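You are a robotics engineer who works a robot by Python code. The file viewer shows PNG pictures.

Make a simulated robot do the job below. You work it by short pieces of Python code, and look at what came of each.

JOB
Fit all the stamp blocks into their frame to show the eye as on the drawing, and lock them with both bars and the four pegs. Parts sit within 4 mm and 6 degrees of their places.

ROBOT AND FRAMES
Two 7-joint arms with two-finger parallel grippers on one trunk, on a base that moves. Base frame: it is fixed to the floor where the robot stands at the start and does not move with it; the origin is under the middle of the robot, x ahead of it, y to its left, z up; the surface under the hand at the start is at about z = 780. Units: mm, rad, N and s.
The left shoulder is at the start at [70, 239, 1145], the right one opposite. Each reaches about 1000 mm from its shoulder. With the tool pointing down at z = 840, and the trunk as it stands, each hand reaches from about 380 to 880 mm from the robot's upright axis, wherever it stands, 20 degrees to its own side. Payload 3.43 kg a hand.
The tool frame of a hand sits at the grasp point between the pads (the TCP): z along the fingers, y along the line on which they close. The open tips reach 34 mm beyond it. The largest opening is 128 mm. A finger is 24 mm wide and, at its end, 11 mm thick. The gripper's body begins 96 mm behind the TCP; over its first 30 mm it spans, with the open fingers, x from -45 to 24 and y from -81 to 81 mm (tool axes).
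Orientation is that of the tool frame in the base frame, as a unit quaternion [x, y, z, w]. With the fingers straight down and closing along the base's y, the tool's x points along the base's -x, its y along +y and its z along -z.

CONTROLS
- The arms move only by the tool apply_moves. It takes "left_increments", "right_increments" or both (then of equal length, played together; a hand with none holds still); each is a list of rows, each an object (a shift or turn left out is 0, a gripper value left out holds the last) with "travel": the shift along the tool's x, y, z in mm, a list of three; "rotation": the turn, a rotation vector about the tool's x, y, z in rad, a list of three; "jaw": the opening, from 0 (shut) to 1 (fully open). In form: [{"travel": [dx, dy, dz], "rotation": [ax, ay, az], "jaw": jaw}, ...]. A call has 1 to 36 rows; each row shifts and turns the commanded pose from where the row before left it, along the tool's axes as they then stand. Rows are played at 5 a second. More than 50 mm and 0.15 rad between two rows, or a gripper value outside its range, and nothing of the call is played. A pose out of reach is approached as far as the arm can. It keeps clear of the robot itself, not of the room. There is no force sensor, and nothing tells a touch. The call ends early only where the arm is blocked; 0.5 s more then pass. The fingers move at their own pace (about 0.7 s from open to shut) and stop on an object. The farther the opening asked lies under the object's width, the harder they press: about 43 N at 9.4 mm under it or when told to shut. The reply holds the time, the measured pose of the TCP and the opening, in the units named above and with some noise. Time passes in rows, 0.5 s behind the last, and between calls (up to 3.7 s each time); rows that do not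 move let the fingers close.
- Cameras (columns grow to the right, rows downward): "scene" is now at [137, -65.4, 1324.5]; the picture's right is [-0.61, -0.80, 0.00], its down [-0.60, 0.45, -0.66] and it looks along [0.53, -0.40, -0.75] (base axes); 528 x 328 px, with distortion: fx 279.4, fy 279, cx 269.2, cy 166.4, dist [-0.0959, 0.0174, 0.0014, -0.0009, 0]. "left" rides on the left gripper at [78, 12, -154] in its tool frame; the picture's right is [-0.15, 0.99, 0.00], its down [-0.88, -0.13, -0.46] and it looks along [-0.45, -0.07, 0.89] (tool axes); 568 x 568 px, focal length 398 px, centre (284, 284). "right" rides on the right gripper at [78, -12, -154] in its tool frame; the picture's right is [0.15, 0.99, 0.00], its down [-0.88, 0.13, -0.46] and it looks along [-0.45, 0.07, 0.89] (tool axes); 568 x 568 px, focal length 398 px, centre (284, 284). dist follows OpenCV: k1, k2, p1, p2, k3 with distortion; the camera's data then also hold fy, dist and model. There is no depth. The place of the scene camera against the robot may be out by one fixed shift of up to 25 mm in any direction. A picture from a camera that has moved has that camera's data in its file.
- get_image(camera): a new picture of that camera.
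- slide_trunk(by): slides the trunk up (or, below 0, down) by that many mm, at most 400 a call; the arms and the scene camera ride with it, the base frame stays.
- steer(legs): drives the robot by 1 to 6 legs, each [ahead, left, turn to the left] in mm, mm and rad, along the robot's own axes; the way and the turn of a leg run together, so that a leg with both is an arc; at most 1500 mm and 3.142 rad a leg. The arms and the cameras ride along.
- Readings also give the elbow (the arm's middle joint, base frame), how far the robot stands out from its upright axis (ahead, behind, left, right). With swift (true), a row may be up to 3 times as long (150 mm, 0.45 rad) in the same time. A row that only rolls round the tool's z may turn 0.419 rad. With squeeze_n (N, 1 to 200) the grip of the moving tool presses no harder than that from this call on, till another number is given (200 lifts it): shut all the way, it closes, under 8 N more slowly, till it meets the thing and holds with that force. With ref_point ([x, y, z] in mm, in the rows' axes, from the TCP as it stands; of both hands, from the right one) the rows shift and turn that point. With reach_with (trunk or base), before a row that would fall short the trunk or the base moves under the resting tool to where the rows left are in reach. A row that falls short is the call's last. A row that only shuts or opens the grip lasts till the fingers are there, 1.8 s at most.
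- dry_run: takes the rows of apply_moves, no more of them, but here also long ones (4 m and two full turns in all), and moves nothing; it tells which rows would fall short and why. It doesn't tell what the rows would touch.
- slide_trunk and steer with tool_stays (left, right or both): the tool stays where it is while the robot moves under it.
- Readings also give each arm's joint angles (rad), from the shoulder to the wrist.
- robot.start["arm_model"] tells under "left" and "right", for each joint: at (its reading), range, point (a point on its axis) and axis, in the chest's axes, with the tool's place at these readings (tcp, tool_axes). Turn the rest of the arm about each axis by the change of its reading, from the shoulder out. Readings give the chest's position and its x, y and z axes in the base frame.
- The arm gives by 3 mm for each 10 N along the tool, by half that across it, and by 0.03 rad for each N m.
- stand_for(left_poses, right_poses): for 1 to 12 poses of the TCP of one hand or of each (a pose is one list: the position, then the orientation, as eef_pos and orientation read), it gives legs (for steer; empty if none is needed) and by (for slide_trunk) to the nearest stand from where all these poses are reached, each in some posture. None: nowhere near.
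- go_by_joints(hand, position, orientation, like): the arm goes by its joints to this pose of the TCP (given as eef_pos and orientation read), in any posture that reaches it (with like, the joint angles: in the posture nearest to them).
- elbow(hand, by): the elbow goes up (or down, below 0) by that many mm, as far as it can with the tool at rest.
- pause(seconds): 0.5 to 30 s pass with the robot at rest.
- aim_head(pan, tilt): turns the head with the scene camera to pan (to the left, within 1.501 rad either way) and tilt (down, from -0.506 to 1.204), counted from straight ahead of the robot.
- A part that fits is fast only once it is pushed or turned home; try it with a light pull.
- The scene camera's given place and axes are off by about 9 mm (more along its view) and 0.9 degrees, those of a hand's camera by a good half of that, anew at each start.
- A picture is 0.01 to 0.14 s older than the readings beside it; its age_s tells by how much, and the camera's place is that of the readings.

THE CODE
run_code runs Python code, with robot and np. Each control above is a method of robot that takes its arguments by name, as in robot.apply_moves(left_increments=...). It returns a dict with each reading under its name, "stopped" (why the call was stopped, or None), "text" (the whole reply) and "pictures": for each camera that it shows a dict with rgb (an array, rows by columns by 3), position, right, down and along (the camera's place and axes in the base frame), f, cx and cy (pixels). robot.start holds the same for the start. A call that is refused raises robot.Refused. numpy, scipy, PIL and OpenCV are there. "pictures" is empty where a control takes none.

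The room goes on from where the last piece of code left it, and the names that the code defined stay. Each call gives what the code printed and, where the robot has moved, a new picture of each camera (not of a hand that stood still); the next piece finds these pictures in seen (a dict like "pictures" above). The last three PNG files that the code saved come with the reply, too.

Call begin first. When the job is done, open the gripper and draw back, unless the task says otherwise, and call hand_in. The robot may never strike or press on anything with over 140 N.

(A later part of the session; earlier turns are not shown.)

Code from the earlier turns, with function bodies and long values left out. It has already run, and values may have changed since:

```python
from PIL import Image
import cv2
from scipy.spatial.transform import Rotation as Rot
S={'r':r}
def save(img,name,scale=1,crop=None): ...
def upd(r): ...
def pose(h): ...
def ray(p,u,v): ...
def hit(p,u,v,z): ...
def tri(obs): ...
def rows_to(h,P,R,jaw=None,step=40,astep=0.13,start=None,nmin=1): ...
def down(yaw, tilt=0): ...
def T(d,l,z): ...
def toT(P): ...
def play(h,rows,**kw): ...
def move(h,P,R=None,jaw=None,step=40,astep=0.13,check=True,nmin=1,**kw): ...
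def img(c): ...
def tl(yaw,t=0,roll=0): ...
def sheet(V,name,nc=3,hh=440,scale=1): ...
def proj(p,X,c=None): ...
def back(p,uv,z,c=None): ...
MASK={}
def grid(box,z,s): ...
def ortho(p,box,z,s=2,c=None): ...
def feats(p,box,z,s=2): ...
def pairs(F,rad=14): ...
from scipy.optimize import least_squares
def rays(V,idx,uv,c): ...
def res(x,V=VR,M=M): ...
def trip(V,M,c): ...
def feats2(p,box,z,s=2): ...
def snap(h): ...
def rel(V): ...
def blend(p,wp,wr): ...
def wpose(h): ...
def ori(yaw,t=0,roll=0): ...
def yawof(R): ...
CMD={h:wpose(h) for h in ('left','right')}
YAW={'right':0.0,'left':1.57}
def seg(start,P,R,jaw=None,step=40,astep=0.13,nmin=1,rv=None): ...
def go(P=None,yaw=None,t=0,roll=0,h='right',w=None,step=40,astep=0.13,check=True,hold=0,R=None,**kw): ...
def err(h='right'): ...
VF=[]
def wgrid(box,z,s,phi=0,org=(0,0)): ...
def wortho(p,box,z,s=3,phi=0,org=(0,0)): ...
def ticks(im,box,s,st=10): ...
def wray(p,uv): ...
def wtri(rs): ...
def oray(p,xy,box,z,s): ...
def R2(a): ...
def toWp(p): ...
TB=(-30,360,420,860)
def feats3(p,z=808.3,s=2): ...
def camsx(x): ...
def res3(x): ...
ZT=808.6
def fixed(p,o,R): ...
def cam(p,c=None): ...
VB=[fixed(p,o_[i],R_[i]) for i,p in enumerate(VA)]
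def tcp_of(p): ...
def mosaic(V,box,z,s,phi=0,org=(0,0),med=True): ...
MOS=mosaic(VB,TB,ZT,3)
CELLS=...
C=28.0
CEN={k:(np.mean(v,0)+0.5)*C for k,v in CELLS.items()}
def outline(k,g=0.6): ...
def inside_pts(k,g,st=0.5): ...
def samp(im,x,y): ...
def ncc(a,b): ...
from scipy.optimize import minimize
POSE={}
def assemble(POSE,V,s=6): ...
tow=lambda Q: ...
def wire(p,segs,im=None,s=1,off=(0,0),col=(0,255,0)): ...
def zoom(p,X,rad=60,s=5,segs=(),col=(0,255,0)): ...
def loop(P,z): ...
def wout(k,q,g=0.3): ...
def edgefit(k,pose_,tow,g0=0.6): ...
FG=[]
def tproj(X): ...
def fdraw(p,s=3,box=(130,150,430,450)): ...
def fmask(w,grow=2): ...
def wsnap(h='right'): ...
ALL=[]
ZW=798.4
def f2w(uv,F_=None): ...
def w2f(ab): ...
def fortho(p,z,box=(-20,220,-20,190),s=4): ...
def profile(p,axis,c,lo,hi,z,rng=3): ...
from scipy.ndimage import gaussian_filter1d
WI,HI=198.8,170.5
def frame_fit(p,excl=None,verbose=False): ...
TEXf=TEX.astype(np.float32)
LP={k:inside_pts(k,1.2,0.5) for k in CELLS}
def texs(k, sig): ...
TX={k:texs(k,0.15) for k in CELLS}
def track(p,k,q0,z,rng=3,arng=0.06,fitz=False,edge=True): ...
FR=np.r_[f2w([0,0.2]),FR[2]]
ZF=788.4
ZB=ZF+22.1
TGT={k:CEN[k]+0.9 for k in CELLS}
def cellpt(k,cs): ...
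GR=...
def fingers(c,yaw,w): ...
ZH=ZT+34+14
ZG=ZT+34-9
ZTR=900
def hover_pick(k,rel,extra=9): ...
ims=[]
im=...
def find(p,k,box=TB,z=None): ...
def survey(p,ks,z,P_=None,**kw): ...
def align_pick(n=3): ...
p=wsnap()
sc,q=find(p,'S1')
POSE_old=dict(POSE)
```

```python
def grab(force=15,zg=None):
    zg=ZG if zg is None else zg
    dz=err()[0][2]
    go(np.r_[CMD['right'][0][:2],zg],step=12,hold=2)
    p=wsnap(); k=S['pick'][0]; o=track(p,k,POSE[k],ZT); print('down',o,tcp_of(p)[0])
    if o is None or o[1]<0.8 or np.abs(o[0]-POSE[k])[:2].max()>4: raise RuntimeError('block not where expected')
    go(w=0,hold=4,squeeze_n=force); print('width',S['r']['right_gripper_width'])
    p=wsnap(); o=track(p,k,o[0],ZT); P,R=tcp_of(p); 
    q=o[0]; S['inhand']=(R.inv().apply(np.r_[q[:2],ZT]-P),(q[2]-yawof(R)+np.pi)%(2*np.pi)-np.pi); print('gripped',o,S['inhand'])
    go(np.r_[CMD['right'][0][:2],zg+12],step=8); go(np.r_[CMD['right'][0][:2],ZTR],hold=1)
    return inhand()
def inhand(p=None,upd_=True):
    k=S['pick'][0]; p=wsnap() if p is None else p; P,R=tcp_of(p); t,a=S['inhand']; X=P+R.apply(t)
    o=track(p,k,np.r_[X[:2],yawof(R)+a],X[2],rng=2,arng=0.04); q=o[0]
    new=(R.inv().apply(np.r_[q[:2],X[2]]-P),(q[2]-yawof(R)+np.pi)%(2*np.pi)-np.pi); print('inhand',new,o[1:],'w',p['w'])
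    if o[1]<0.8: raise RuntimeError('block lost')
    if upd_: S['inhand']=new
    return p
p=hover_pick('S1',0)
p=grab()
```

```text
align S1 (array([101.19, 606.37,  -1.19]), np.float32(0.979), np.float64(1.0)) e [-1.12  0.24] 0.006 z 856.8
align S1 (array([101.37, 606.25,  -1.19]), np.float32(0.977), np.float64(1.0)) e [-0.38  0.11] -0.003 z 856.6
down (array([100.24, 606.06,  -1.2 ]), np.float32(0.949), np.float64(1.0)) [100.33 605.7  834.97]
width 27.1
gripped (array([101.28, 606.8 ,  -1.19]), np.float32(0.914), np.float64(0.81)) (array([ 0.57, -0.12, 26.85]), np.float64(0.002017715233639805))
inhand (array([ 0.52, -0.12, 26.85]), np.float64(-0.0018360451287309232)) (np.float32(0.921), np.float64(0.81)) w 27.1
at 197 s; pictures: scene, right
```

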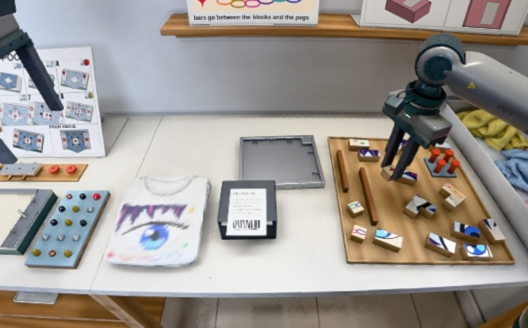

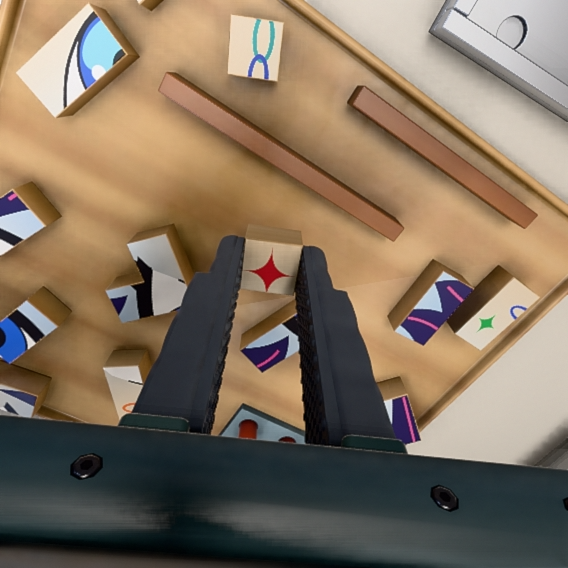

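```python
PL={}   # placed pieces: pose in frame coords
def fpose2w(q,F_): return np.r_[f2w(q[:2],F_),q[2]+F_[2]]
def wpose2f(q,F_): return np.r_[(q[:2]-F_[:2])@R2(F_[2]),(q[2]-F_[2]+np.pi)%(2*np.pi)-np.pi]
def blockmask(p,items,m):
    m=m.copy()
    for k,q,z in items:
        for c in CELLS[k]:
            cc=cellpt(k,[c]); o=(np.array([(-14.5,-14.5),(14.5,-14.5),(14.5,14.5),(-14.5,14.5)])+cc)@R2(q[2]).T+q[:2]
            X=np.vstack([np.c_[o,np.full(4,z)],np.c_[o,np.full(4,max(z-22.5,ZW-1))]]); cv2.fillConvexPoly(m,cv2.convexHull(np.round(proj(p,X)).astype(np.int32)),0)
    return m
def heldpose(p):
    P,R=tcp_of(p); t,a=S['inhand']; X=P+R.apply(t); return np.r_[X[:2],yawof(R)+a],X[2]
def locate(p,held=False,extra=(),useblocks=True,verbose=True):
    items=[(k,fpose2w(q,FR),ZB) for k,q in PL.items()]+list(extra)
    hi=[(S['pick'][0],*heldpose(p))] if held else []
    p2=dict(p); p2['mask']=blockmask(p,items+hi,p['mask'])
    o=frame_fit(p2); F_=FR.copy()
    if o is not None: F_=o[0]
    if verbose: print(' frame',None if o is None else (o[1]*[1,1,1000],o[2],round(o[3],2)))
    obs={}
    if useblocks:
        p3=dict(p); p3['mask']=blockmask(p,hi,p['mask'])
        for k,q in PL.items():
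            t=track(p3,k,fpose2w(q,F_),ZB,rng=1,arng=0)
            if t is not None and t[2]>0.35:
                obs[k]=(wpose2f(t[0],F_),t[1],t[2])
        if verbose and obs: print(' blocks d:',{k:(tuple(float(round(x,2)) for x in (v[0]-PL[k])*[1,1,57.3]),float(round(float(v[1]),2))) for k,v in obs.items()})
    return F_,obs
def aim(k,uv,zbot,F_,p,step=12,hold=2,ang=0):
    # relative move so that the held piece comes to frame place uv with its bottom at zbot
    q,z=heldpose(p); P,R=tcp_of(p); t,a=S['inhand']
    ea=(F_[2]+ang-q[2]+np.pi)%(2*np.pi)-np.pi
    Rn=Rot.from_euler('z',ea)*R; Pn=np.r_[f2w(uv,F_),zbot+22.1]-Rn.apply(t)
    go(CMD['right'][0]+Pn-P,YAW['right']+ea,step=step,hold=hold)
def report(p,F_):
    k=S['pick'][0]; q,z=heldpose(p); f_=wpose2f(q,F_); print(' held',k,'off target',f_[:2]-TGT[k],'ang',round(np.degrees(f_[2]),2),'bottom above floor',round(z-22.1-ZF,1)); return f_
def carry(off):
    k,rel,gp=S['pick']; t,a=S['inhand']; yaw=FR[2]-a
    c=[y for y in (yaw,yaw-2*np.pi,yaw+2*np.pi) if -5.1<y<0.75]; yaw=min(c,key=lambda y:abs(y-YAW['right']))
    S['off']=np.array(off,float)
    P=np.r_[f2w(TGT[k]+off),ZB+5+22.1]-ori(yaw).apply(t)
    if CMD['right'][0][1]<600: go([min(CMD['right'][0][0],0) if CMD['right'][0][0]<60 else 0,640,ZTR],(yaw+YAW['right'])/2)
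    go(np.r_[P[:2],ZTR],yaw); go(P,step=20,hold=2)
    p=inhand(); F_,obs=locate(p,True); report(p,F_); return p,F_
def fview(p,F_,z=None,box=(-20,220,-20,190),s=4,grid_=True):
    z=ZB if z is None else z
    im=wortho(p,box,z,s,F_[2],F_[:2])[0]
    if grid_:
        for k in CELLS:
            o=outline(k,0)+CEN[k]+1.2
            for c in o: cv2.drawMarker(im,(int(round((c[0]-box[0])*s)),int(round((box[3]-c[1])*s))),(0,255,0),cv2.MARKER_CROSS,9,1)
    return ticks(im,box,s)
p,F_=carry([3,3])
save(fview(p,F_,ZW),'a.png')
```

```text
inhand (array([ 0.61, -0.08, 26.85]), np.float64(0.0005287296054206081)) (np.float32(0.635), np.float64(0.81)) w 27.1
Traceback (most recent call last):
  File "code35", line 54, in <module>
    p,F_=carry([3,3])
         ~~~~~^^^^^^^
  File "code35", line 45, in carry
    p=inhand(); F_,obs=locate(p,True); report(p,F_); return p,F_
  File "code34", line 17, in inhand
    if o[1]<0.8: raise RuntimeError('block lost')
                 ^^^^^^^^^^^^^^^^^^^^^^^^^^^^^^^^
RuntimeError: block lost
at 201 s; pictures: scene, right
```

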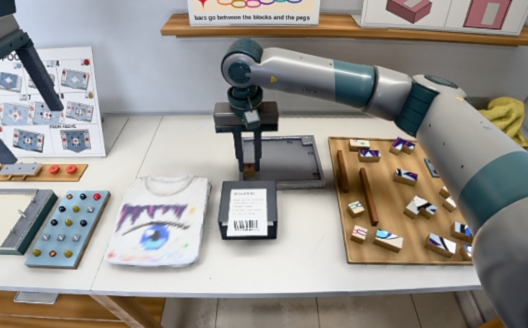

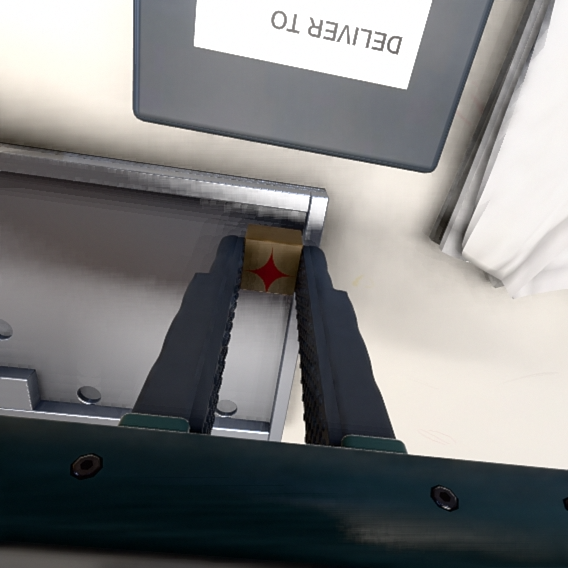

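```python
def inhand(p=None,upd_=False):
    k=S['pick'][0]; p=wsnap() if p is None else p; P,R=tcp_of(p); t,a=S['inhand']; X=P+R.apply(t)
    o=track(p,k,np.r_[X[:2],yawof(R)+a],X[2],rng=1,arng=0); q=o[0]
    new=(R.inv().apply(np.r_[q[:2],X[2]]-P),(q[2]-yawof(R)+np.pi)%(2*np.pi)-np.pi); print(' inhand d',new[0]-t,round(new[1]-a,3),round(float(o[1]),2),'w',p['w'])
    if o[1]<0.45 or abs(p['w']-GR[k][2])>3 or np.abs(new[0]-t).max()>1.5: raise RuntimeError('block moved in hand')
    if upd_: S['inhand']=new
    return p
p=inhand(); F_,obs=locate(p,True); report(p,F_)
aim('S1',TGT['S1']+[3,3],ZF+14,F_,p)
p=inhand(); F_,obs=locate(p,True); report(p,F_)
a_=fview(p,F_,ZW,(-20,120,-20,100),5)
aim('S1',TGT['S1']+[3,3],ZF+2,F_,p,step=6)
p=inhand(); F_,obs=locate(p,True); report(p,F_)
sheet([a_,fview(p,F_,ZW,(-20,120,-20,100),5)],'a.png',2,2000)
```

```text
inhand d [0.03 0.13 0.  ] 0.009 0.63 w 27.1
 frame (array([-0.31,  1.72,  1.5 ]), (2, 8), np.float64(0.05))
 held S1 off target [3.43 3.09] ang -0.4 bottom above floor 28.7
 inhand d [ 0.01 -0.01 -0.  ] -0.006 0.59 w 27.1
 frame (array([1.05, 0.77, 1.3 ]), (1, 8), np.float64(0.06))
 held S1 off target [3.79 2.98] ang 0.17 bottom above floor 12.1
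 inhand d [0.18 0.03 0.  ] 0.002 0.67 w 27.1
 frame (array([ 0.93,  0.93, -1.25]), (1, 5), np.float64(0.01))
 held S1 off target [2.59 2.9 ] ang 0.28 bottom above floor 2.3
at 203 s; pictures: scene, right, a.png
```

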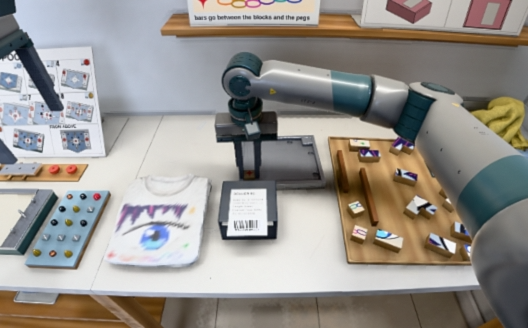

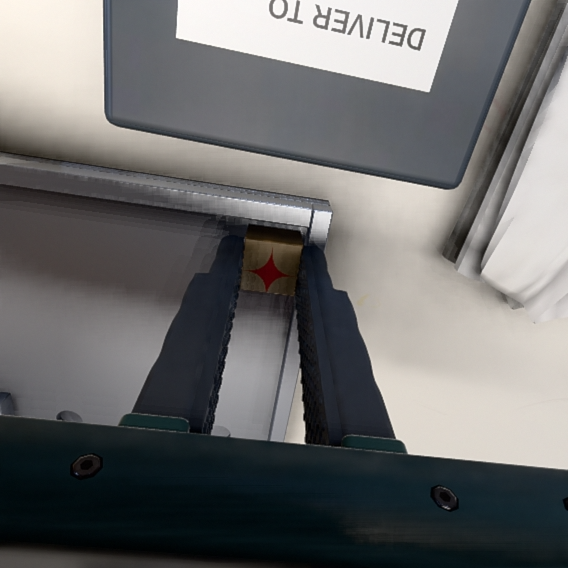

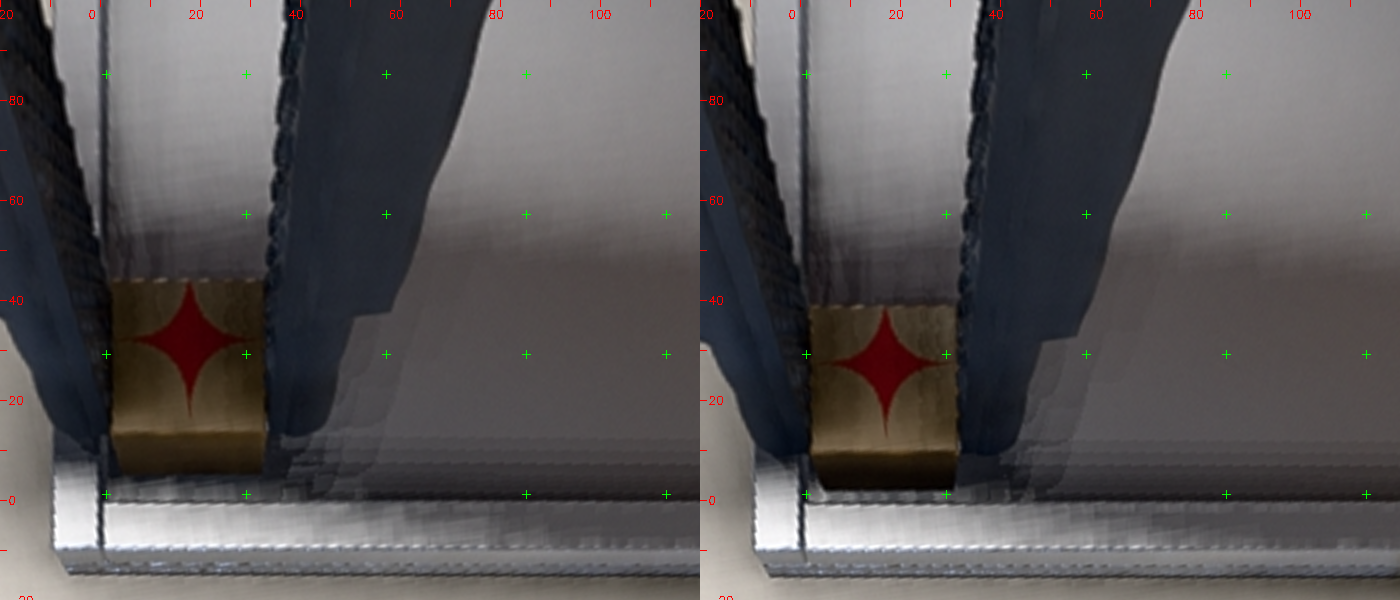

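```python
def servo(uv,zbot,tol=0.45,n=4,p=None,F_=None,gain=1.0):
    k=S['pick'][0]
    for it in range(n+1):
        if p is None or it>0:
            p=inhand(); F_,obs=locate(p,True)
        f_=report(p,F_); z=heldpose(p)[1]-22.1
        if (np.abs(f_[:2]-uv).max()<tol and abs(f_[2])<0.012 and abs(z-zbot)<1.3) or it==n: break
        if np.abs(f_[:2]-uv).max()>8: raise RuntimeError('big error')
        aim(k,uv,zbot,F_,p,step=5)
    return p,F_
def release(p,F_,dw=5):
    k=S['pick'][0]; z=heldpose(p)[1]-22.1
    go(CMD['right'][0]+[0,0,ZF-0.6-z],step=2,hold=2); p=inhand(); F_,obs=locate(p,True,useblocks=False); f_=report(p,F_)
    go(w=GR[k][2]+dw,hold=3); print(' opened',S['r']['right_gripper_width'])
    go(CMD['right'][0]+[0,0,24],step=8,hold=1)
    PL[k]=f_
    return look()
def look(p=None,update=True):
    p=wsnap() if p is None else p; F_,obs=locate(p)
    for k,v in obs.items():
        if update and v[1]>0.8 and v[2]>0.6: PL[k]=v[0]
    print(' placed:',{k:tuple(float(round(x,1)) for x in np.r_[q[:2]-TGT[k],np.degrees(q[2])]) for k,q in PL.items()})
    return p,F_
def overview(yaw=-3.14+0.06,name='a.png',z=915,w=100):
    if CMD['right'][0][2]<ZTR-1: go(np.r_[CMD['right'][0][:2],ZTR])
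    c=f2w([90,80]); x=ori(yaw).apply([1,0,0])[:2]
    go(np.r_[c-x*15,z],yaw,-0.15,w=w,hold=2); p,F_=look(); save(fview(p,F_),name); return p,F_
p,F_=servo(TGT['S1'],ZF+1.5,p=p,F_=F_)
p,F_=release(p,F_)
p,F_=overview(0.06)
```

```text
held S1 off target [2.59 2.9 ] ang 0.28 bottom above floor 2.3
 inhand d [ 0.16  0.09 -0.  ] 0.002 0.66 w 27.1
 frame (array([-0.13,  1.21, -0.89]), (2, 6), np.float64(0.02))
 held S1 off target [ 0.08 -0.72] ang -0.27 bottom above floor 3.7
 inhand d [ 0.02 -0.1   0.  ] 0.007 0.67 w 27.1
 frame (array([0.02, 1.43, 0.51]), (2, 6), np.float64(0.03))
 held S1 off target [-0.22 -0.16] ang 0.12 bottom above floor 2.7
 inhand d [-0.08  0.07  0.  ] 0.014 0.65 w 27.1
 frame (array([ 0.29,  0.97, -1.52]), (2, 6), np.float64(0.06))
 held S1 off target [-0.37  0.01] ang 0.35 bottom above floor 2.3
 opened 32.4
 frame (array([-0.62,  1.8 , -0.39]), (4, 6), np.float64(0.1))
 blocks d: {'S1': ((-0.14, 0.96, 0.51), 0.68)}
 placed: {'S1': (-0.4, 0.0, 0.3)}
 frame (array([-0.69, -0.32, -3.14]), (10, 17), np.float64(0.27))
 blocks d: {'S1': ((-0.94, 0.62, 0.58), 0.99)}
 placed: {'S1': (-1.3, 0.6, 0.9)}
at 209 s; pictures: scene, right, a.png
```

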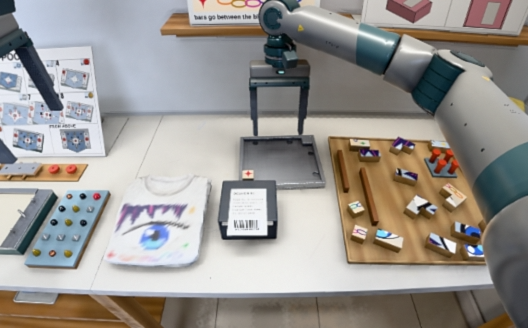

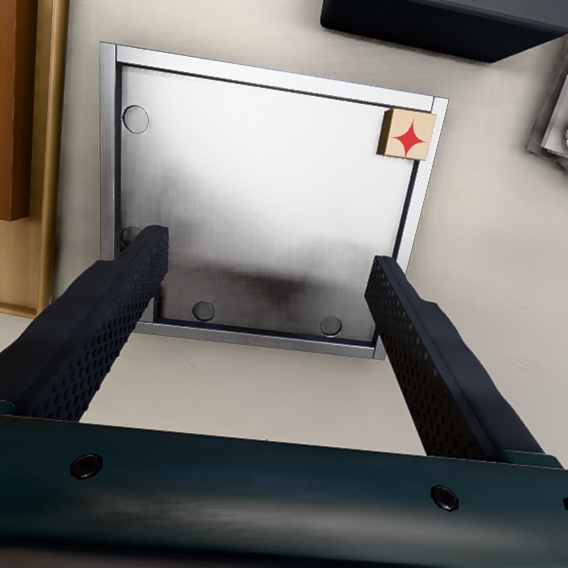

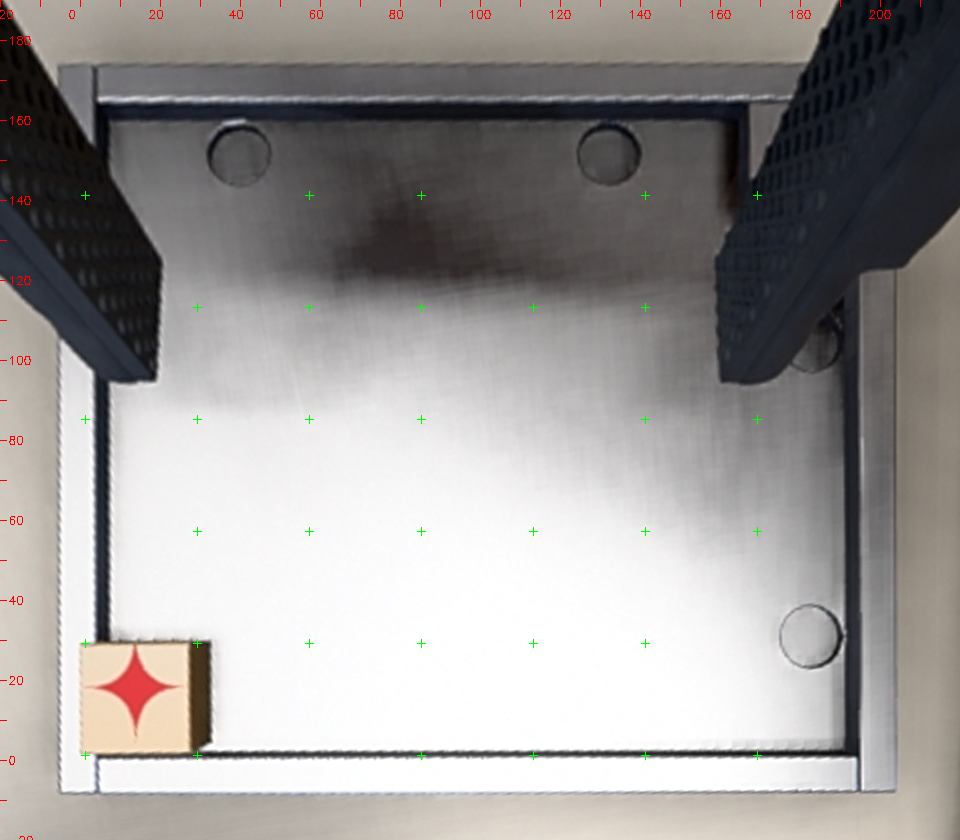

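```python
OV=[p]
for yaw in (-1.5,-3.08,-4.3):
    p,F_=overview(yaw); OV.append(p)
rs=[]
for p in OV:
    F_,obs=locate(p,verbose=False)
    if 'S1' not in obs: continue
    o=cam(p)[0]; of=np.r_[(o[:2]-F_[:2])@R2(F_[2]),o[2]]; X=np.r_[obs['S1'][0][:2],ZB]; rs.append((of,(X-of)/np.linalg.norm(X-of))); print(of,X)
print(wtri(rs))
```

```text
frame (array([ 1.14, -0.23, -2.47]), (15, 9), np.float64(0.14))
 blocks d: {'S1': ((0.39, 0.64, -0.12), 0.99)}
 placed: {'S1': (-0.9, 1.3, 0.8)}
 frame (array([ 0.1 , -1.06, -2.33]), (10, 17), np.float64(0.04))
 placed: {'S1': (-0.9, 1.3, 0.8)}
 frame (array([ 0.07, -1.31, -0.62]), (11, 14), np.float64(0.04))
 blocks d: {'S1': ((-0.4, -0.24, -0.12), 0.98)}
 placed: {'S1': (-1.3, 1.0, 0.7)}
[  99.81   36.7  1074.26] [ 13.58  15.53 810.5 ]
[  47.75   74.27 1074.24] [ 13.99  16.18 810.5 ]
[ 129.41  101.01 1074.39] [ 13.6   15.92 810.5 ]
(array([ 13.77,  15.9 , 810.62]), array([0.39, 0.38, 0.12]))
at 218 s; pictures: scene, right, a.png
```

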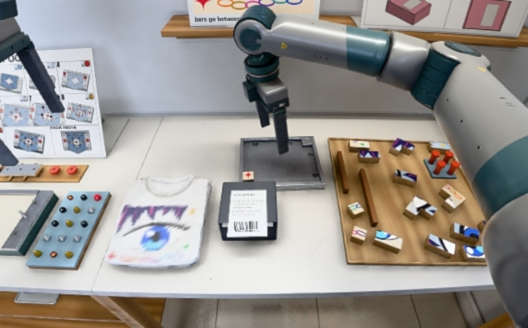

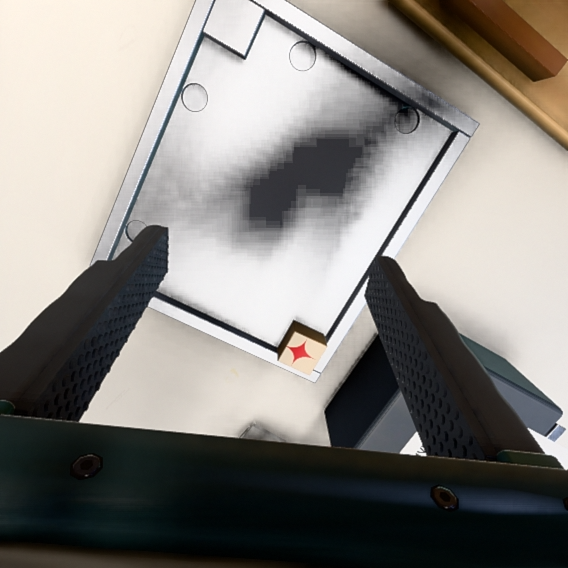

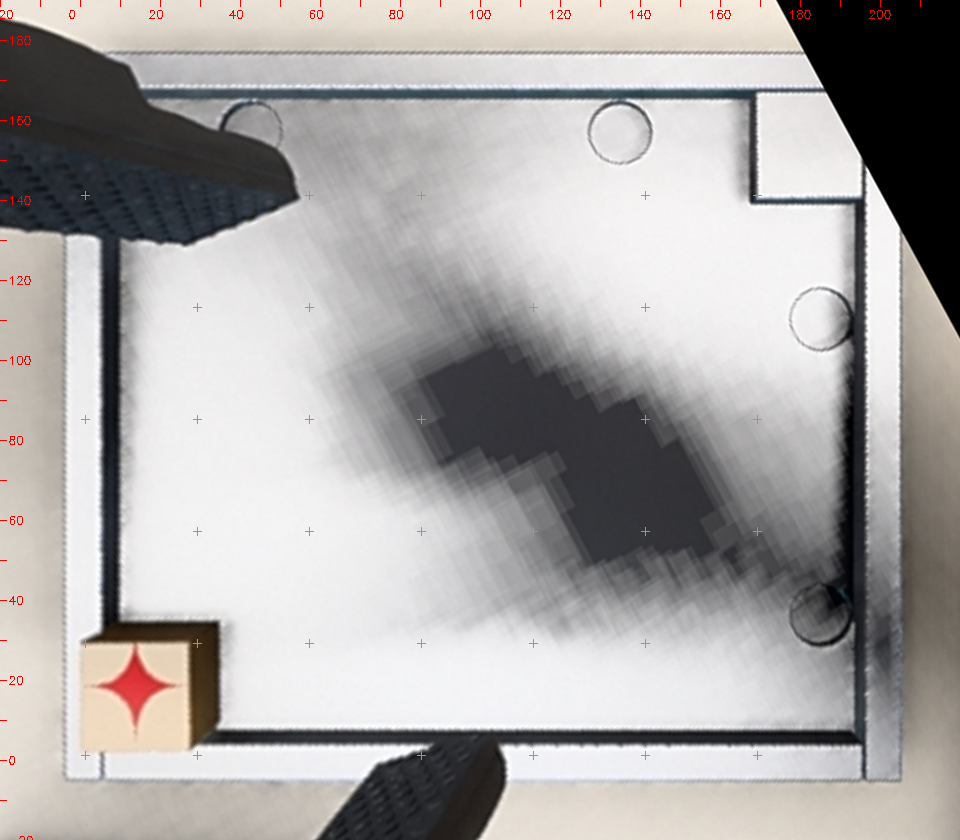

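```python
def wall_obs(p):
    out=[]
    for wi,(axis,c,L) in enumerate([(0,-5,HI),(0,WI+5,HI),(1,-5,WI),(1,HI+5,WI)]):
        for lo in np.arange(2,L-20,20):
            ts,g=profile(p,axis,c,lo,lo+20,ZW,9)
            if g is None: continue
            gr=np.sqrt(gaussian_filter1d(np.gradient(g)**2,3)); ds=np.arange(-30,31)
            flat=np.array([np.mean(np.abs(np.gradient(g))[90+d-32:90+d+33]) for d in ds]); sc=np.sqrt(gr[90+ds-46]*gr[90+ds+46]); j=sc.argmax()
            if sc[j]<1.0 or flat[j]>0.5*sc[j]: continue
            uv=[c+ds[j]*.1,lo+10] if axis==0 else [lo+10,c+ds[j]*.1]
            out.append((wi,*proj(p,np.r_[f2w(uv),ZW])))
    return np.array(out)
def frameBA(V,ks=()):
    WO=[];BO=[]
    for p in V:
        p2=dict(p); p2['mask']=blockmask(p,[(k,fpose2w(q,FR),ZB) for k,q in PL.items()],p['mask']); WO.append(wall_obs(p2))
        bo=[]
        if p.get('hasblocks',True):
            for ki,k in enumerate(ks):
                t=track(p,k,fpose2w(PL[k],FR),ZB,rng=2,arng=0)
                if t is not None and t[1]>0.85 and t[2]>0.5: bo.append((ki,*proj(p,np.r_[t[0][:2],ZB]),t[0][2]))
        BO.append(np.array(bo).reshape(-1,4))
    CM=[cam(p) for p in V]; nk=len(ks)
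    def rs(x):
        F_=x[:3]*[1,1,.01]; wi,hi,zw,zb=x[3:7]; B=x[7:7+2*nk].reshape(-1,2); v=x[7+2*nk:].reshape(-1,6); out=[(v/np.array([.45,.45,.45,1.2,1.2,1.2])).ravel(),[(zb-ZB)/5]]
        for i in range(len(V)):
            o=CM[i][0]+v[i,:3]; R=Rot.from_rotvec(v[i,3:]/1000).as_matrix()@CM[i][1]
            def bk(uv,z):
                d=np.c_[(uv-283.5)/397.8,np.ones(len(uv))]@R.T; X=o+d*((z-o[2])/d[:,2])[:,None]; return (X[:,:2]-F_[:2])@R2(F_[2])
            if len(WO[i]):
                w_=WO[i][:,0].astype(int); U=bk(WO[i][:,1:],zw); e=np.where(w_<2,U[:,0],U[:,1])-np.array([-5,wi+5,-5,hi+5])[w_]; out.append(e/0.35)
            if len(BO[i]): out.append(((bk(BO[i][:,1:3],zb)-B[BO[i][:,0].astype(int)])/0.15).ravel())
        out.append(((B-np.array([PL[k][:2] for k in ks]).reshape(-1,2))/10).ravel())
        return np.concatenate(out)
    x0_=np.r_[FR*[1,1,100],WI,HI,ZW,ZB,np.array([PL[k][:2] for k in ks]).ravel(),np.zeros(6*len(V))]
    r_=least_squares(rs,x0_,loss='soft_l1',f_scale=1.5); x=r_.x; sd=np.sqrt(np.diag(np.linalg.inv(r_.jac.T@r_.jac)))
    F_=x[:3]*[1,1,.01]; print('FR',F_*[1,1,100],'dims,z',x[3:7],'sd',sd[:7])
    res_={}
    for ki,k in enumerate(ks):
        an=[b[3] for bo in BO for b in bo if int(b[0])==ki]
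        res_[k]=np.r_[x[7+2*ki:9+2*ki],(np.median(an)-F_[2]+np.pi)%(2*np.pi)-np.pi if an else PL[k][2]]
        print(k,len(an),'off nominal',res_[k][:2]-CEN[k]-1.2,round(np.degrees(res_[k][2]),1))
    return F_,x[3:7],res_
for p in VF+FG: p['hasblocks']=False
o=frameBA(VF+FG[:1]+OV,['S1'])
for p in ALL[:]: print(np.round(p['cmd'][0],1),np.round(tcp_of(p)[0]-p['cmd'][0],1),np.round(p['tcp']-p['cmd'][0],1))
```

```text
FR [-243.16  629.27    6.09] dims,z [196.93 168.9  800.89 813.36] sd [0.32 0.26 0.06 0.52 0.44 0.69 0.95]
S1 3 off nominal [-1.51  0.73] 0.6
[118.9 660.4 856.6] [ 2.  -0.8 -0.3] [ 2.  -0.2  0.1]
[116.4 653.4 856.6] [ 1.5 -0.2 -0.4] [ 1.6  0.3 -0.3]
[121.4 671.7 856.6] [1.9 0.  0.1] [1.5 0.8 0.1]
[170. 620. 980.] [ 1.6 -0.1  1.4] [ 1.5 -0.   1.5]
[101.1 607.1 856.6] [ 1.3 -1.   0.2] [ 1.  -0.5  0.6]
[100.  607.3 856.6] [ 1.8 -1.2  0. ] [ 1.4 -0.5  0.4]
[100.  607.3 833.6] [ 0.4 -1.6  1.4] [-0.  -1.   1.3]
[100.  607.3 833.6] [ 1.9 -0.1  1.8] [1.3 1.1 2.3]
[100.  607.3 900. ] [2.2 0.1 0.7] [ 2.1 -0.1  0.8]
[-227.4  648.3  864.5] [0.2 1.8 1.6] [-0.2  1.9  1.8]
[-227.4  648.3  864.5] [0.2 1.8 1.6] [-0.2  1.9  1.8]
[-227.9  648.2  849.8] [ 2.4  0.9 -0.3] [ 2.3  0.9 -0.2]
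[-228.6  648.1  839.7] [1.7 1.2 0. ] [ 2.3  1.6 -0.1]
[-231.1  645.1  838.8] [0.7 0.4 2.2] [0.6 1.  1.5]
[-231.2  645.8  836.6] [0.7 0.5 3.4] [0.2 0.6 3.4]
[-231.2  645.8  833.4] [0.7 0.3 6.3] [0.4 0.2 6. ]
[-231.2  645.8  857.4] [-1.   0.9  1.2] [-0.5  1.4  1.6]
[-160.   729.2  915. ] [ 1.9 -0.3  1.2] [ 1.6 -0.9  1.2]
[-144.2  715.2  915. ] [1.9 0.9 1.1] [1.7 0.9 1.8]
[-158.2  699.2  915. ] [1.9 0.4 1.2] [2.2 1.3 0.8]
[-172.9  708.2  915. ] [ 1.6 -0.3  1. ] [1.2 0.1 1.3]
at 218 s; pictures: none, as the robot has not moved
```

```python
FR=o[0].copy(); WI,HI=197.0,169.0; ZW=800.8; ZF=790.8; ZB=ZF+22.1; PL['S1']=o[2]['S1']
NOM={k:CEN[k]+0.5 for k in CELLS}; TGT={k:CEN[k]+0.5 for k in CELLS}
p=hover_pick('D6',0)
p=grab()
```

```text
(array([330.85, 489.45,   0.06]), np.float32(0.601), np.float64(1.0))
Traceback (most recent call last):
  File "code40", line 4, in <module>
    p=hover_pick('D6',0)
  File "code31", line 33, in hover_pick
    return align_pick()
  File "code33", line 22, in align_pick
    if o is None or o[1]<0.85 or np.abs(o[0]-POSE[k])[:2].max()>4 or abs(o[0][2]-POSE[k][2])>0.08: print(o); raise RuntimeError('block not where expected')
                                                                                                             ^^^^^^^^^^^^^^^^^^^^^^^^^^^^^^^^^^^^^^^^^^^^^^
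RuntimeError: block not where expected
at 226 s; pictures: scene, right
```

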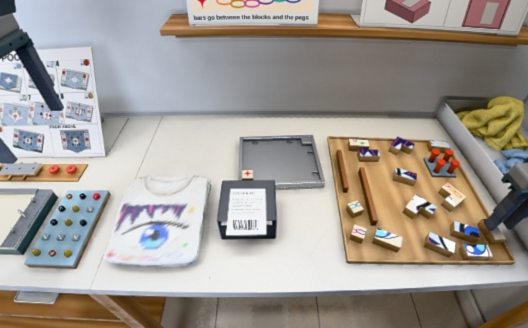

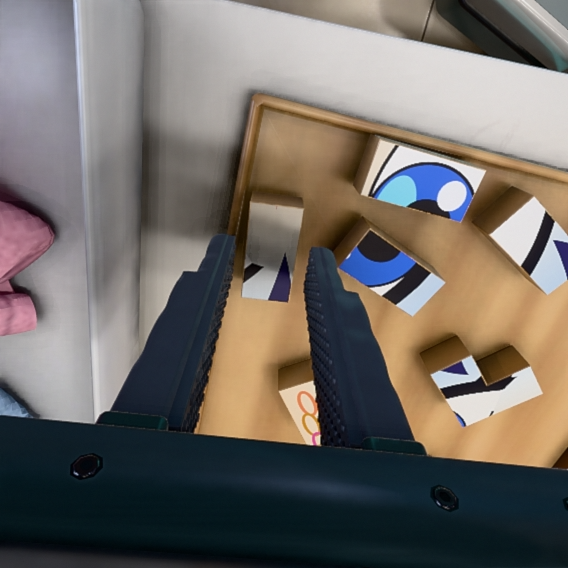

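```python
def getpx(im,uv,it=cv2.INTER_LINEAR):
    n=len(uv); pad=(-n)%100; u=np.vstack([uv,np.zeros((pad,2),np.float32)]).reshape(-1,100,2); o=cv2.remap(im,u[...,0],u[...,1],it); return o.reshape(n+pad,-1)[:n]
def track(p,k,q0,z,rng=3,arng=0.06,fitz=False,edge=True):
    im=cv2.GaussianBlur(p['rgb'].astype(np.float32),(0,0),0.6); mk=p.get('mask',MASK[p['hand']])
    o_c,Rc,f=cam(p)
    def uvof(q,L):
        W_=L@R2(q[2]).T+q[:2]; Y=(np.c_[W_,np.full(len(L),q[3] if len(q)>3 else z)]-o_c)@Rc; return (283.5+f*Y[:,:2]/Y[:,2:]).astype(np.float32)
    q0=np.array(q0,float); L=LP[k];Tt=(TX[k]+5)**0.5
    o=outline(k,0.6); Pi=[];Po=[]
    for i in range(len(o)):
        a,b=o[i],o[(i+1)%len(o)]; Ln=np.linalg.norm(b-a); d=(b-a)/Ln; n=np.array([d[1],-d[0]])
        for s_ in np.arange(1.5,Ln-1.5,1.): Pi.append(a+d*s_-n*0.45); Po.append(a+d*s_+n*0.45)
    Pi=np.array(Pi);Po=np.array(Po); mke=cv2.erode(mk,np.ones((5,5),np.uint8))
    def prep(q,st):
        ok=getpx(mke,uvof(q,L),cv2.INTER_NEAREST)[:,0]>0; oke=getpx(mke,uvof(q,Po),cv2.INTER_NEAREST)[:,0]>0
        if ok.mean()<0.2: return None
        Ls=L[ok][::st]; lo=Ls.min(0);hi=Ls.max(0)
        G=np.array([(a,b) for a in np.linspace(lo[0],hi[0],int((hi[0]-lo[0])/12)+2) for b in np.linspace(lo[1],hi[1],int((hi[1]-lo[1])/12)+2)])
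        B=np.c_[np.ones(len(Ls)),np.exp(-((Ls[:,None]-G[None])**2).sum(2)/(2*10**2))]; U,s_,_=np.linalg.svd(B,full_matrices=False); U=U[:,s_>1e-3*s_[0]]
        t=Tt[ok][::st]; sh=lambda v:(v+0)
        t0=t-U@(U.T@t); return Ls,U,t,t0/np.linalg.norm(t0),ok.mean(),oke
    def tsc(q,D):
        Ls,U,t,t0,_,_=D; v=(np.maximum(getpx(im,uvof(q,Ls)),0)+5)**0.5
        gain=U@(U.T@v.sum(1))/np.maximum(U@(U.T@t.sum(1)),1); v=v/np.maximum(gain,0.1)[:,None]
        v=v-U@(U.T@v); return float((v*t0).sum()/(np.linalg.norm(v)+1e-9))
    def esc(q,oke):
        if oke.sum()<5: return 0
        vi=getpx(im,uvof(q,Pi[oke]));vo=getpx(im,uvof(q,Po[oke]))
        return (((vi[:,2]-vo[:,2])/(vi[:,2]+vo[:,2]+20))*bright[oke]).mean()
    uu=Pi+CEN[k]; nn=(Pi-Po); uu=uu+nn*1.2; bright=samp(TEXf,uu[:,0]*6,(140-uu[:,1])*6)[:,2]>140
    D=prep(q0,7)
    if D is None: return None
    best=max(((tsc(q0+[da,db,dt],D),da,db,dt) for da in np.arange(-rng,rng+.01,1.) for db in np.arange(-rng,rng+.01,1.) for dt in (np.arange(-arng,arng+1e-6,0.04) if arng>0 else [0])))
    q=q0+best[1:]; D=prep(q,2)
    if D is None: return None
    scl=np.array([1,1,1/25.]+([2.] if fitz else []))
    if fitz: q=np.r_[q,z]
    fn=lambda y:np.sqrt(1-min(tsc(q+y*scl,D),0.999))-(0.5*esc(q+y*scl,D[5]) if edge else 0)+1e-3*(y**2).sum()
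    n=len(q); r_=minimize(fn,np.zeros(n),method='Nelder-Mead',options={'initial_simplex':np.vstack([np.zeros(n),np.eye(n)*0.6]),'xatol':0.02,'fatol':1e-4})
    q=q+r_.x*scl
    return q,round(tsc(q,D),3),round(float(D[4]),2)
np.set_printoptions(precision=3)
for k in CELLS:
    e=[]
    for p in VB[17:24]:
        o=track(p,k,POSE_old[k]+[1,-1,0.02],ZT,rng=2,arng=0.04)
        if o is not None and o[2]>0.5: e.append(np.r_[o[0]-POSE_old[k],o[1]])
    if e: print(k,len(e),np.mean(e,0),np.std(e,0))
np.set_printoptions(precision=2)
print(track(ALL[-1],'D6',POSE['D6'],ZT), track(ALL[-1],'D6',POSE['D6']+[20,10,0],ZT))
def okq(o,q0,smin=0.7,d=4): return o is not None and o[1]>smin and np.abs(o[0]-q0)[:2].max()<d and abs(o[0][2]-q0[2])<0.08
def align_pick(n=3):
    k,rel,gp=S['pick']
    for it in range(n):
        p=wsnap(); o=track(p,k,POSE[k],ZT)
        if not okq(o,POSE[k]): print(o); raise RuntimeError('block not where expected')
        q=o[0]; P,R=tcp_of(p)
        tip=P+R.apply([0,0,29]); e=R2(q[2])@gp+q[:2]-tip[:2]; ea=(q[2]+rel-yawof(R)+np.pi)%(2*np.pi)-np.pi
        print('align',k,o,'e',e,round(ea,3),'z',round(P[2],1))
        if (np.abs(e).max()<0.8 and abs(ea)<0.012) or it==n-1: break
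        go(CMD['right'][0]+np.r_[e,0],YAW['right']+ea,hold=2)
    return p
def grab(force=15,zg=None):
    zg=ZG-1 if zg is None else zg
    go(np.r_[CMD['right'][0][:2],zg],step=12,hold=2)
    p=wsnap(); k=S['pick'][0]; o=track(p,k,POSE[k],ZT); z1=tcp_of(p)[0][2]; print('down',o,tcp_of(p)[0],'dz',round(z1-zg,1))
    if not okq(o,POSE[k],0.6) or z1-zg>3.5: raise RuntimeError('block not where expected')
    go(w=0,hold=4,squeeze_n=force); print('width',S['r']['right_gripper_width'])
    p=wsnap(); o=track(p,k,o[0],ZT); P,R=tcp_of(p); 
    q=o[0]; S['inhand']=(R.inv().apply(np.r_[q[:2],ZT]-P),(q[2]-yawof(R)+np.pi)%(2*np.pi)-np.pi); print('gripped',o,S['inhand'])
    go(np.r_[CMD['right'][0][:2],zg+12],step=8); go(np.r_[CMD['right'][0][:2],ZTR],hold=1)
    return inhand(upd_=True)
```

```text
L1 6 [0.047 0.045 0.    0.98 ] [0.081 0.062 0.001 0.004]
D1 7 [ 0.017 -0.002 -0.     0.986] [0.036 0.037 0.001 0.008]
D2 6 [-0.004  0.067 -0.     0.974] [0.023 0.086 0.001 0.023]
D3 3 [ 0.05  -0.059 -0.002  0.966] [0.07  0.062 0.002 0.025]
D4 1 [0.002 0.152 0.013 0.942] [0. 0. 0. 0.]
L2 1 [ 0.091 -0.05  -0.001  0.987] [0. 0. 0. 0.]
D8 1 [-0.008 -0.091 -0.002  0.976] [0. 0. 0. 0.]
D9 5 [0.157 0.012 0.006 0.929] [0.284 0.087 0.014 0.093]
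L3 1 [-0.047  0.047  0.001  0.981] [0. 0. 0. 0.]
S1 5 [ 0.008 -0.012 -0.     0.974] [0.02  0.019 0.001 0.017]
S3 3 [ 0.09   0.057 -0.001  0.961] [0.056 0.044 0.005 0.018]
(array([331.  , 489.63,   0.07]), 0.958, 1.0) (array([347.26, 493.95,  -0.11]), 0.255, 0.53)
at 226 s; pictures: none, as the robot has not moved
```

```python
p=align_pick(); p=grab(); p,F_=carry([3,3.5])
```

```text
align D6 (array([330.99, 489.62,   0.07]), 0.959, 1.0) e [-0.08  1.54] 0.019 z 856.3
align D6 (array([330.52, 488.7 ,   0.07]), 0.96, 1.0) e [ 0.11 -1.37] -0.004 z 855.8
align D6 (array([331.41, 488.46,   0.07]), 0.959, 1.0) e [-0.31 -0.43] -0.004 z 855.8
down (array([330.22, 489.71,   0.06]), 0.957, 1.0) [330.9  489.98 833.46] dz 0.9
width 26.6
gripped (array([330.71, 489.23,   0.08]), 0.949, 0.86) (array([ 0.5 , -0.06, 24.22]), np.float64(0.00646602863503043))
 inhand d [0.01 0.09 0.  ] -0.008 0.93 w 26.6
 inhand d [-0.11 -0.06 -0.  ] 0.005 0.94 w 26.6
 frame (array([0.  , 0.02, 1.81]), (0, 12), np.float64(0.15))
 blocks d: {'S1': ((0.07, -0.12, 0.06), 0.99)}
 held D6 off target [3.67 3.82] ang -0.05 bottom above floor 28.7
at 237 s; pictures: scene, right
```

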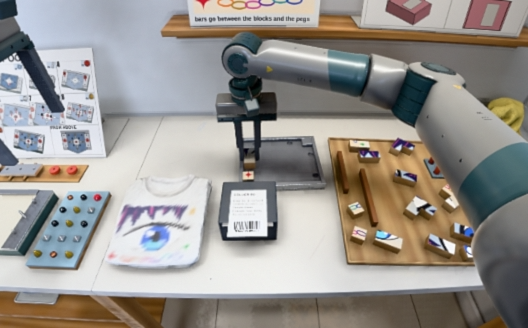

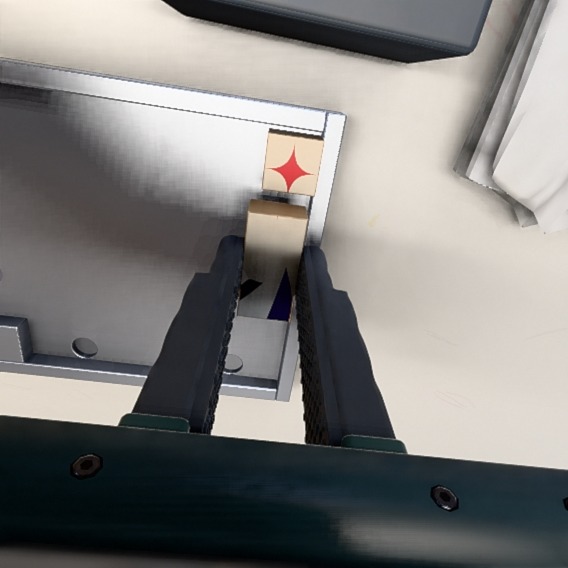

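```python
def locate(p,held=False,extra=(),useblocks=True,verbose=True,anchor=True,skip=()):
    items=[(k,fpose2w(q,FR),ZB) for k,q in PL.items()]+list(extra)
    hi=[(S['pick'][0],*heldpose(p))] if held else []
    p2=dict(p); p2['mask']=blockmask(p,items+hi,p['mask'])
    wo=wall_obs(p2); A=[];b=[]
    for wi,u,v in wo:
        wi=int(wi); U=w2f(back(p,[u,v],ZW)[:2]); c=[-5,WI+5,-5,HI+5][wi]
        A.append(np.array([1,0,-(U[1]-85)/100] if wi<2 else [0,1,(U[0]-100)/100])/0.5); b.append((U[0 if wi<2 else 1]-c)/0.5)
    tr={}
    if useblocks:
        p3=dict(p); p3['mask']=blockmask(p,hi,p['mask'])
        for k,q in PL.items():
            t=track(p3,k,fpose2w(q,FR),ZB,rng=2,arng=0)
            if t is not None and t[2]>0.35 and t[1]>0.6:
                tr[k]=t
                if anchor and t[1]>0.8 and k not in skip:
                    e=w2f(t[0][:2])-q[:2]; A+= [np.array([1,0,-(q[1]-85)/100])/0.3,np.array([0,1,(q[0]-100)/100])/0.3]; b+=list(e/0.3)
    A=np.array(A).reshape(-1,3);b=np.array(b)
    r_=least_squares(lambda z:np.r_[A@z-b,z/[1.0,1.0,0.2]],np.zeros(3),loss='cauchy',f_scale=1.5); z=r_.x*[1,1,.01]
    F_=np.r_[f2w(np.array([100,85])+z[:2]),FR[2]+z[2]]; F_[:2]-=R2(F_[2])@[100,85]
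    obs={k:(wpose2f(t[0],F_),t[1],t[2]) for k,t in tr.items()}
    if verbose:
        big={k:tuple(float(round(x,1)) for x in (v[0]-PL[k])*[1,1,57.3]) for k,v in obs.items() if np.abs((v[0]-PL[k])*[1,1,30]).max()>0.45}
        print(' frame',z*[1,1,1000],'walls',len(wo),'blocks',len(obs),'moved',big)
    return F_,obs
def look(p=None,update=True,anchor=True,skip=()):
    p=wsnap() if p is None else p; F_,obs=locate(p,anchor=anchor,skip=skip)
    for k,v in obs.items():
        if update and v[1]>0.8 and v[2]>0.6 and (k in skip or not anchor or np.abs((v[0]-PL[k])*[1,1,30]).max()>0.4): PL[k]=v[0]
    print(' placed:',{k:tuple(float(round(x,1)) for x in np.r_[q[:2]-NOM[k],np.degrees(q[2])]) for k,q in PL.items()})
    return p,F_
def lower(p,F_):
    k=S['pick'][0]; uv=TGT[k]+S['off']
    f_=report(p,F_)
    if np.abs(f_[:2]-uv).max()>1.0 or abs(f_[2])>0.015:
        aim(k,uv,ZB+4,F_,p); p=inhand(); F_,obs=locate(p,True); f_=report(p,F_)
    if np.abs(f_[:2]-uv).max()>1.6 or abs(f_[2])>0.025: raise RuntimeError('not aligned')
    aim(k,uv,ZF+13,F_,p,step=6); p=inhand(); F_,obs=locate(p,True); f_=report(p,F_)
    if heldpose(p)[1]-22.1>ZF+16: raise RuntimeError('resting on something')
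    aim(k,uv,ZF+2.5,F_,p,step=5); p=inhand(); F_,obs=locate(p,True)
    if heldpose(p)[1]-22.1>ZF+5.5: report(p,F_); raise RuntimeError('resting on something')
    return p,F_
def servo(uv,zbot,tol=0.55,n=3,p=None,F_=None):
    k=S['pick'][0]
    for it in range(n+1):
        if p is None or it>0:
            p=inhand(); F_,obs=locate(p,True)
        f_=report(p,F_); z=heldpose(p)[1]-22.1
        if (np.abs(f_[:2]-uv).max()<tol and abs(f_[2])<0.014) or it==n: break
        if np.abs(f_[:2]-uv).max()>8: raise RuntimeError('big error')
        aim(k,uv,zbot,F_,p,step=3)
    return p,F_
def release(p,F_,dw=5):
    k=S['pick'][0]; z=heldpose(p)[1]-22.1
    go(CMD['right'][0]+[0,0,ZF-0.8-z],step=2,hold=2); p=inhand(); F_,obs=locate(p,True); f_=report(p,F_)
    go(w=GR[k][2]+dw,hold=3); print(' opened',S['r']['right_gripper_width'])
    go(CMD['right'][0]+[0,0,24],step=8,hold=1)
    PL[k]=f_
    return look(skip=(k,))
p,F_=lower(p,F_)
p,F_=servo(TGT['D6']+[0,0.3],ZF+1.8,p=p,F_=F_)
p,F_=release(p,F_)
save(fview(p,F_),'a.png')
```

```text
held D6 off target [3.67 3.82] ang -0.05 bottom above floor 28.7
 inhand d [-0.1  -0.03 -0.  ] 0.004 0.92 w 26.6
 frame [-0.01  0.62 -0.47] walls 10 blocks 1 moved {}
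 held D6 off target [3.09 4.22] ang -0.04 bottom above floor 12.2
 inhand d [-0.06 -0.09  0.  ] 0.007 0.92 w 26.6
 frame [ 0.54  0.46 -0.45] walls 7 blocks 1 moved {}
 held D6 off target [4.02 4.05] ang -0.05 bottom above floor 2.8
 inhand d [-0.14 -0.11 -0.  ] 0.008 0.92 w 26.6
 frame [0.48 0.21 0.46] walls 7 blocks 1 moved {}
 held D6 off target [-0.47  0.1 ] ang -0.08 bottom above floor 2.8
 inhand d [-0.27 -0.14 -0.  ] 0.006 0.92 w 26.6
 frame [0.75 0.34 0.38] walls 7 blocks 1 moved {}
 held D6 off target [-0.82  0.22] ang -0.11 bottom above floor 0.5
 opened 32.5
 frame [-0.41  0.38  0.04] walls 13 blocks 2 moved {'D6': (0.0, 0.6, 0.1)}
 placed: {'S1': (-0.8, 1.4, 0.6), 'D6': (-0.8, 0.8, 0.0)}
at 244 s; pictures: scene, right, a.png
```

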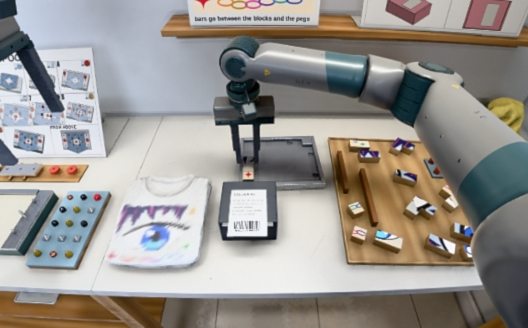

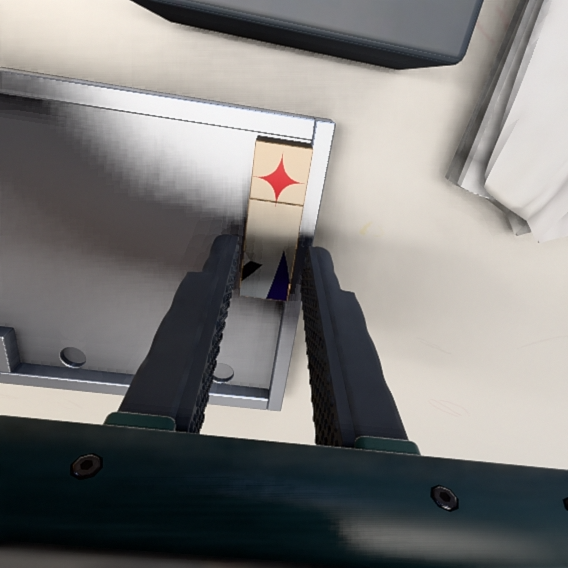

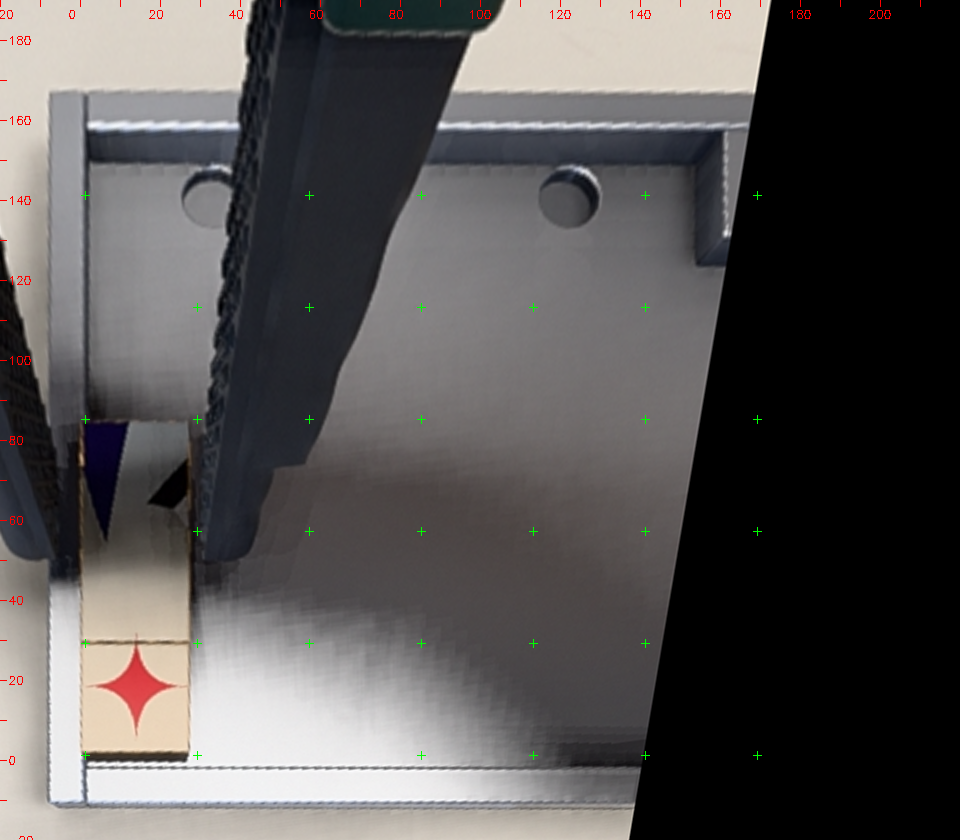

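```python
def reach(wps):
    st=CMD['right']; y=YAW['right']; rows=[]
    for P,yaw in wps:
        k=max(1,int(np.ceil(abs(yaw-y)/1.5))); P0=st[0]
        for i in range(1,k+1):
            nx=(P0+(np.array(P,float)-P0)*i/k,ori(y+(yaw-y)*i/k)); rows+=seg(st,*nx,None,400,1.6); st=nx
        y=yaw
    return robot.dry_run(right_increments=rows)['text']
print(reach([(np.r_[CMD['right'][0][:2],900],0.06),([277,587,900],-2.57),([277,587,833],-2.57),([277,587,900],-2.57),(np.r_[f2w([42,28]),900],-4.65),(np.r_[f2w([42,28]),837],-4.65)]))
p=hover_pick('L3',np.pi/2); p=grab(); p,F_=carry([3,3])
```

```text
every row is in reach
align L3 (array([277.01, 588.04,   2.14]), 0.965, 1.0) e [-1.3   0.51] 0.004 z 857.3
align L3 (array([277.63, 587.14,   2.14]), 0.965, 1.0) e [-0.86 -0.5 ] 0.004 z 856.5
align L3 (array([277.52, 587.8 ,   2.14]), 0.968, 1.0) e [0.24 0.12] -0.006 z 856.7
down (array([278.67, 587.43,   2.14]), 0.96, 1.0) [278.87 577.49 833.82] dz 1.2
width 54.9
gripped (array([278.09, 587.25,   2.15]), 0.955, 0.92) (array([ 8.35,  4.54, 24.34]), np.float64(-1.572323088004211))
 inhand d [ 0.02  0.01 -0.  ] 0.001 0.93 w 54.9
 inhand d [-0.05 -0.02  0.  ] -0.002 0.97 w 54.9
 frame [0.51 0.03 1.5 ] walls 7 blocks 1 moved {}
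 held L3 off target [3.74 3.23] ang -0.21 bottom above floor 27.8
at 262 s; pictures: scene, right
```

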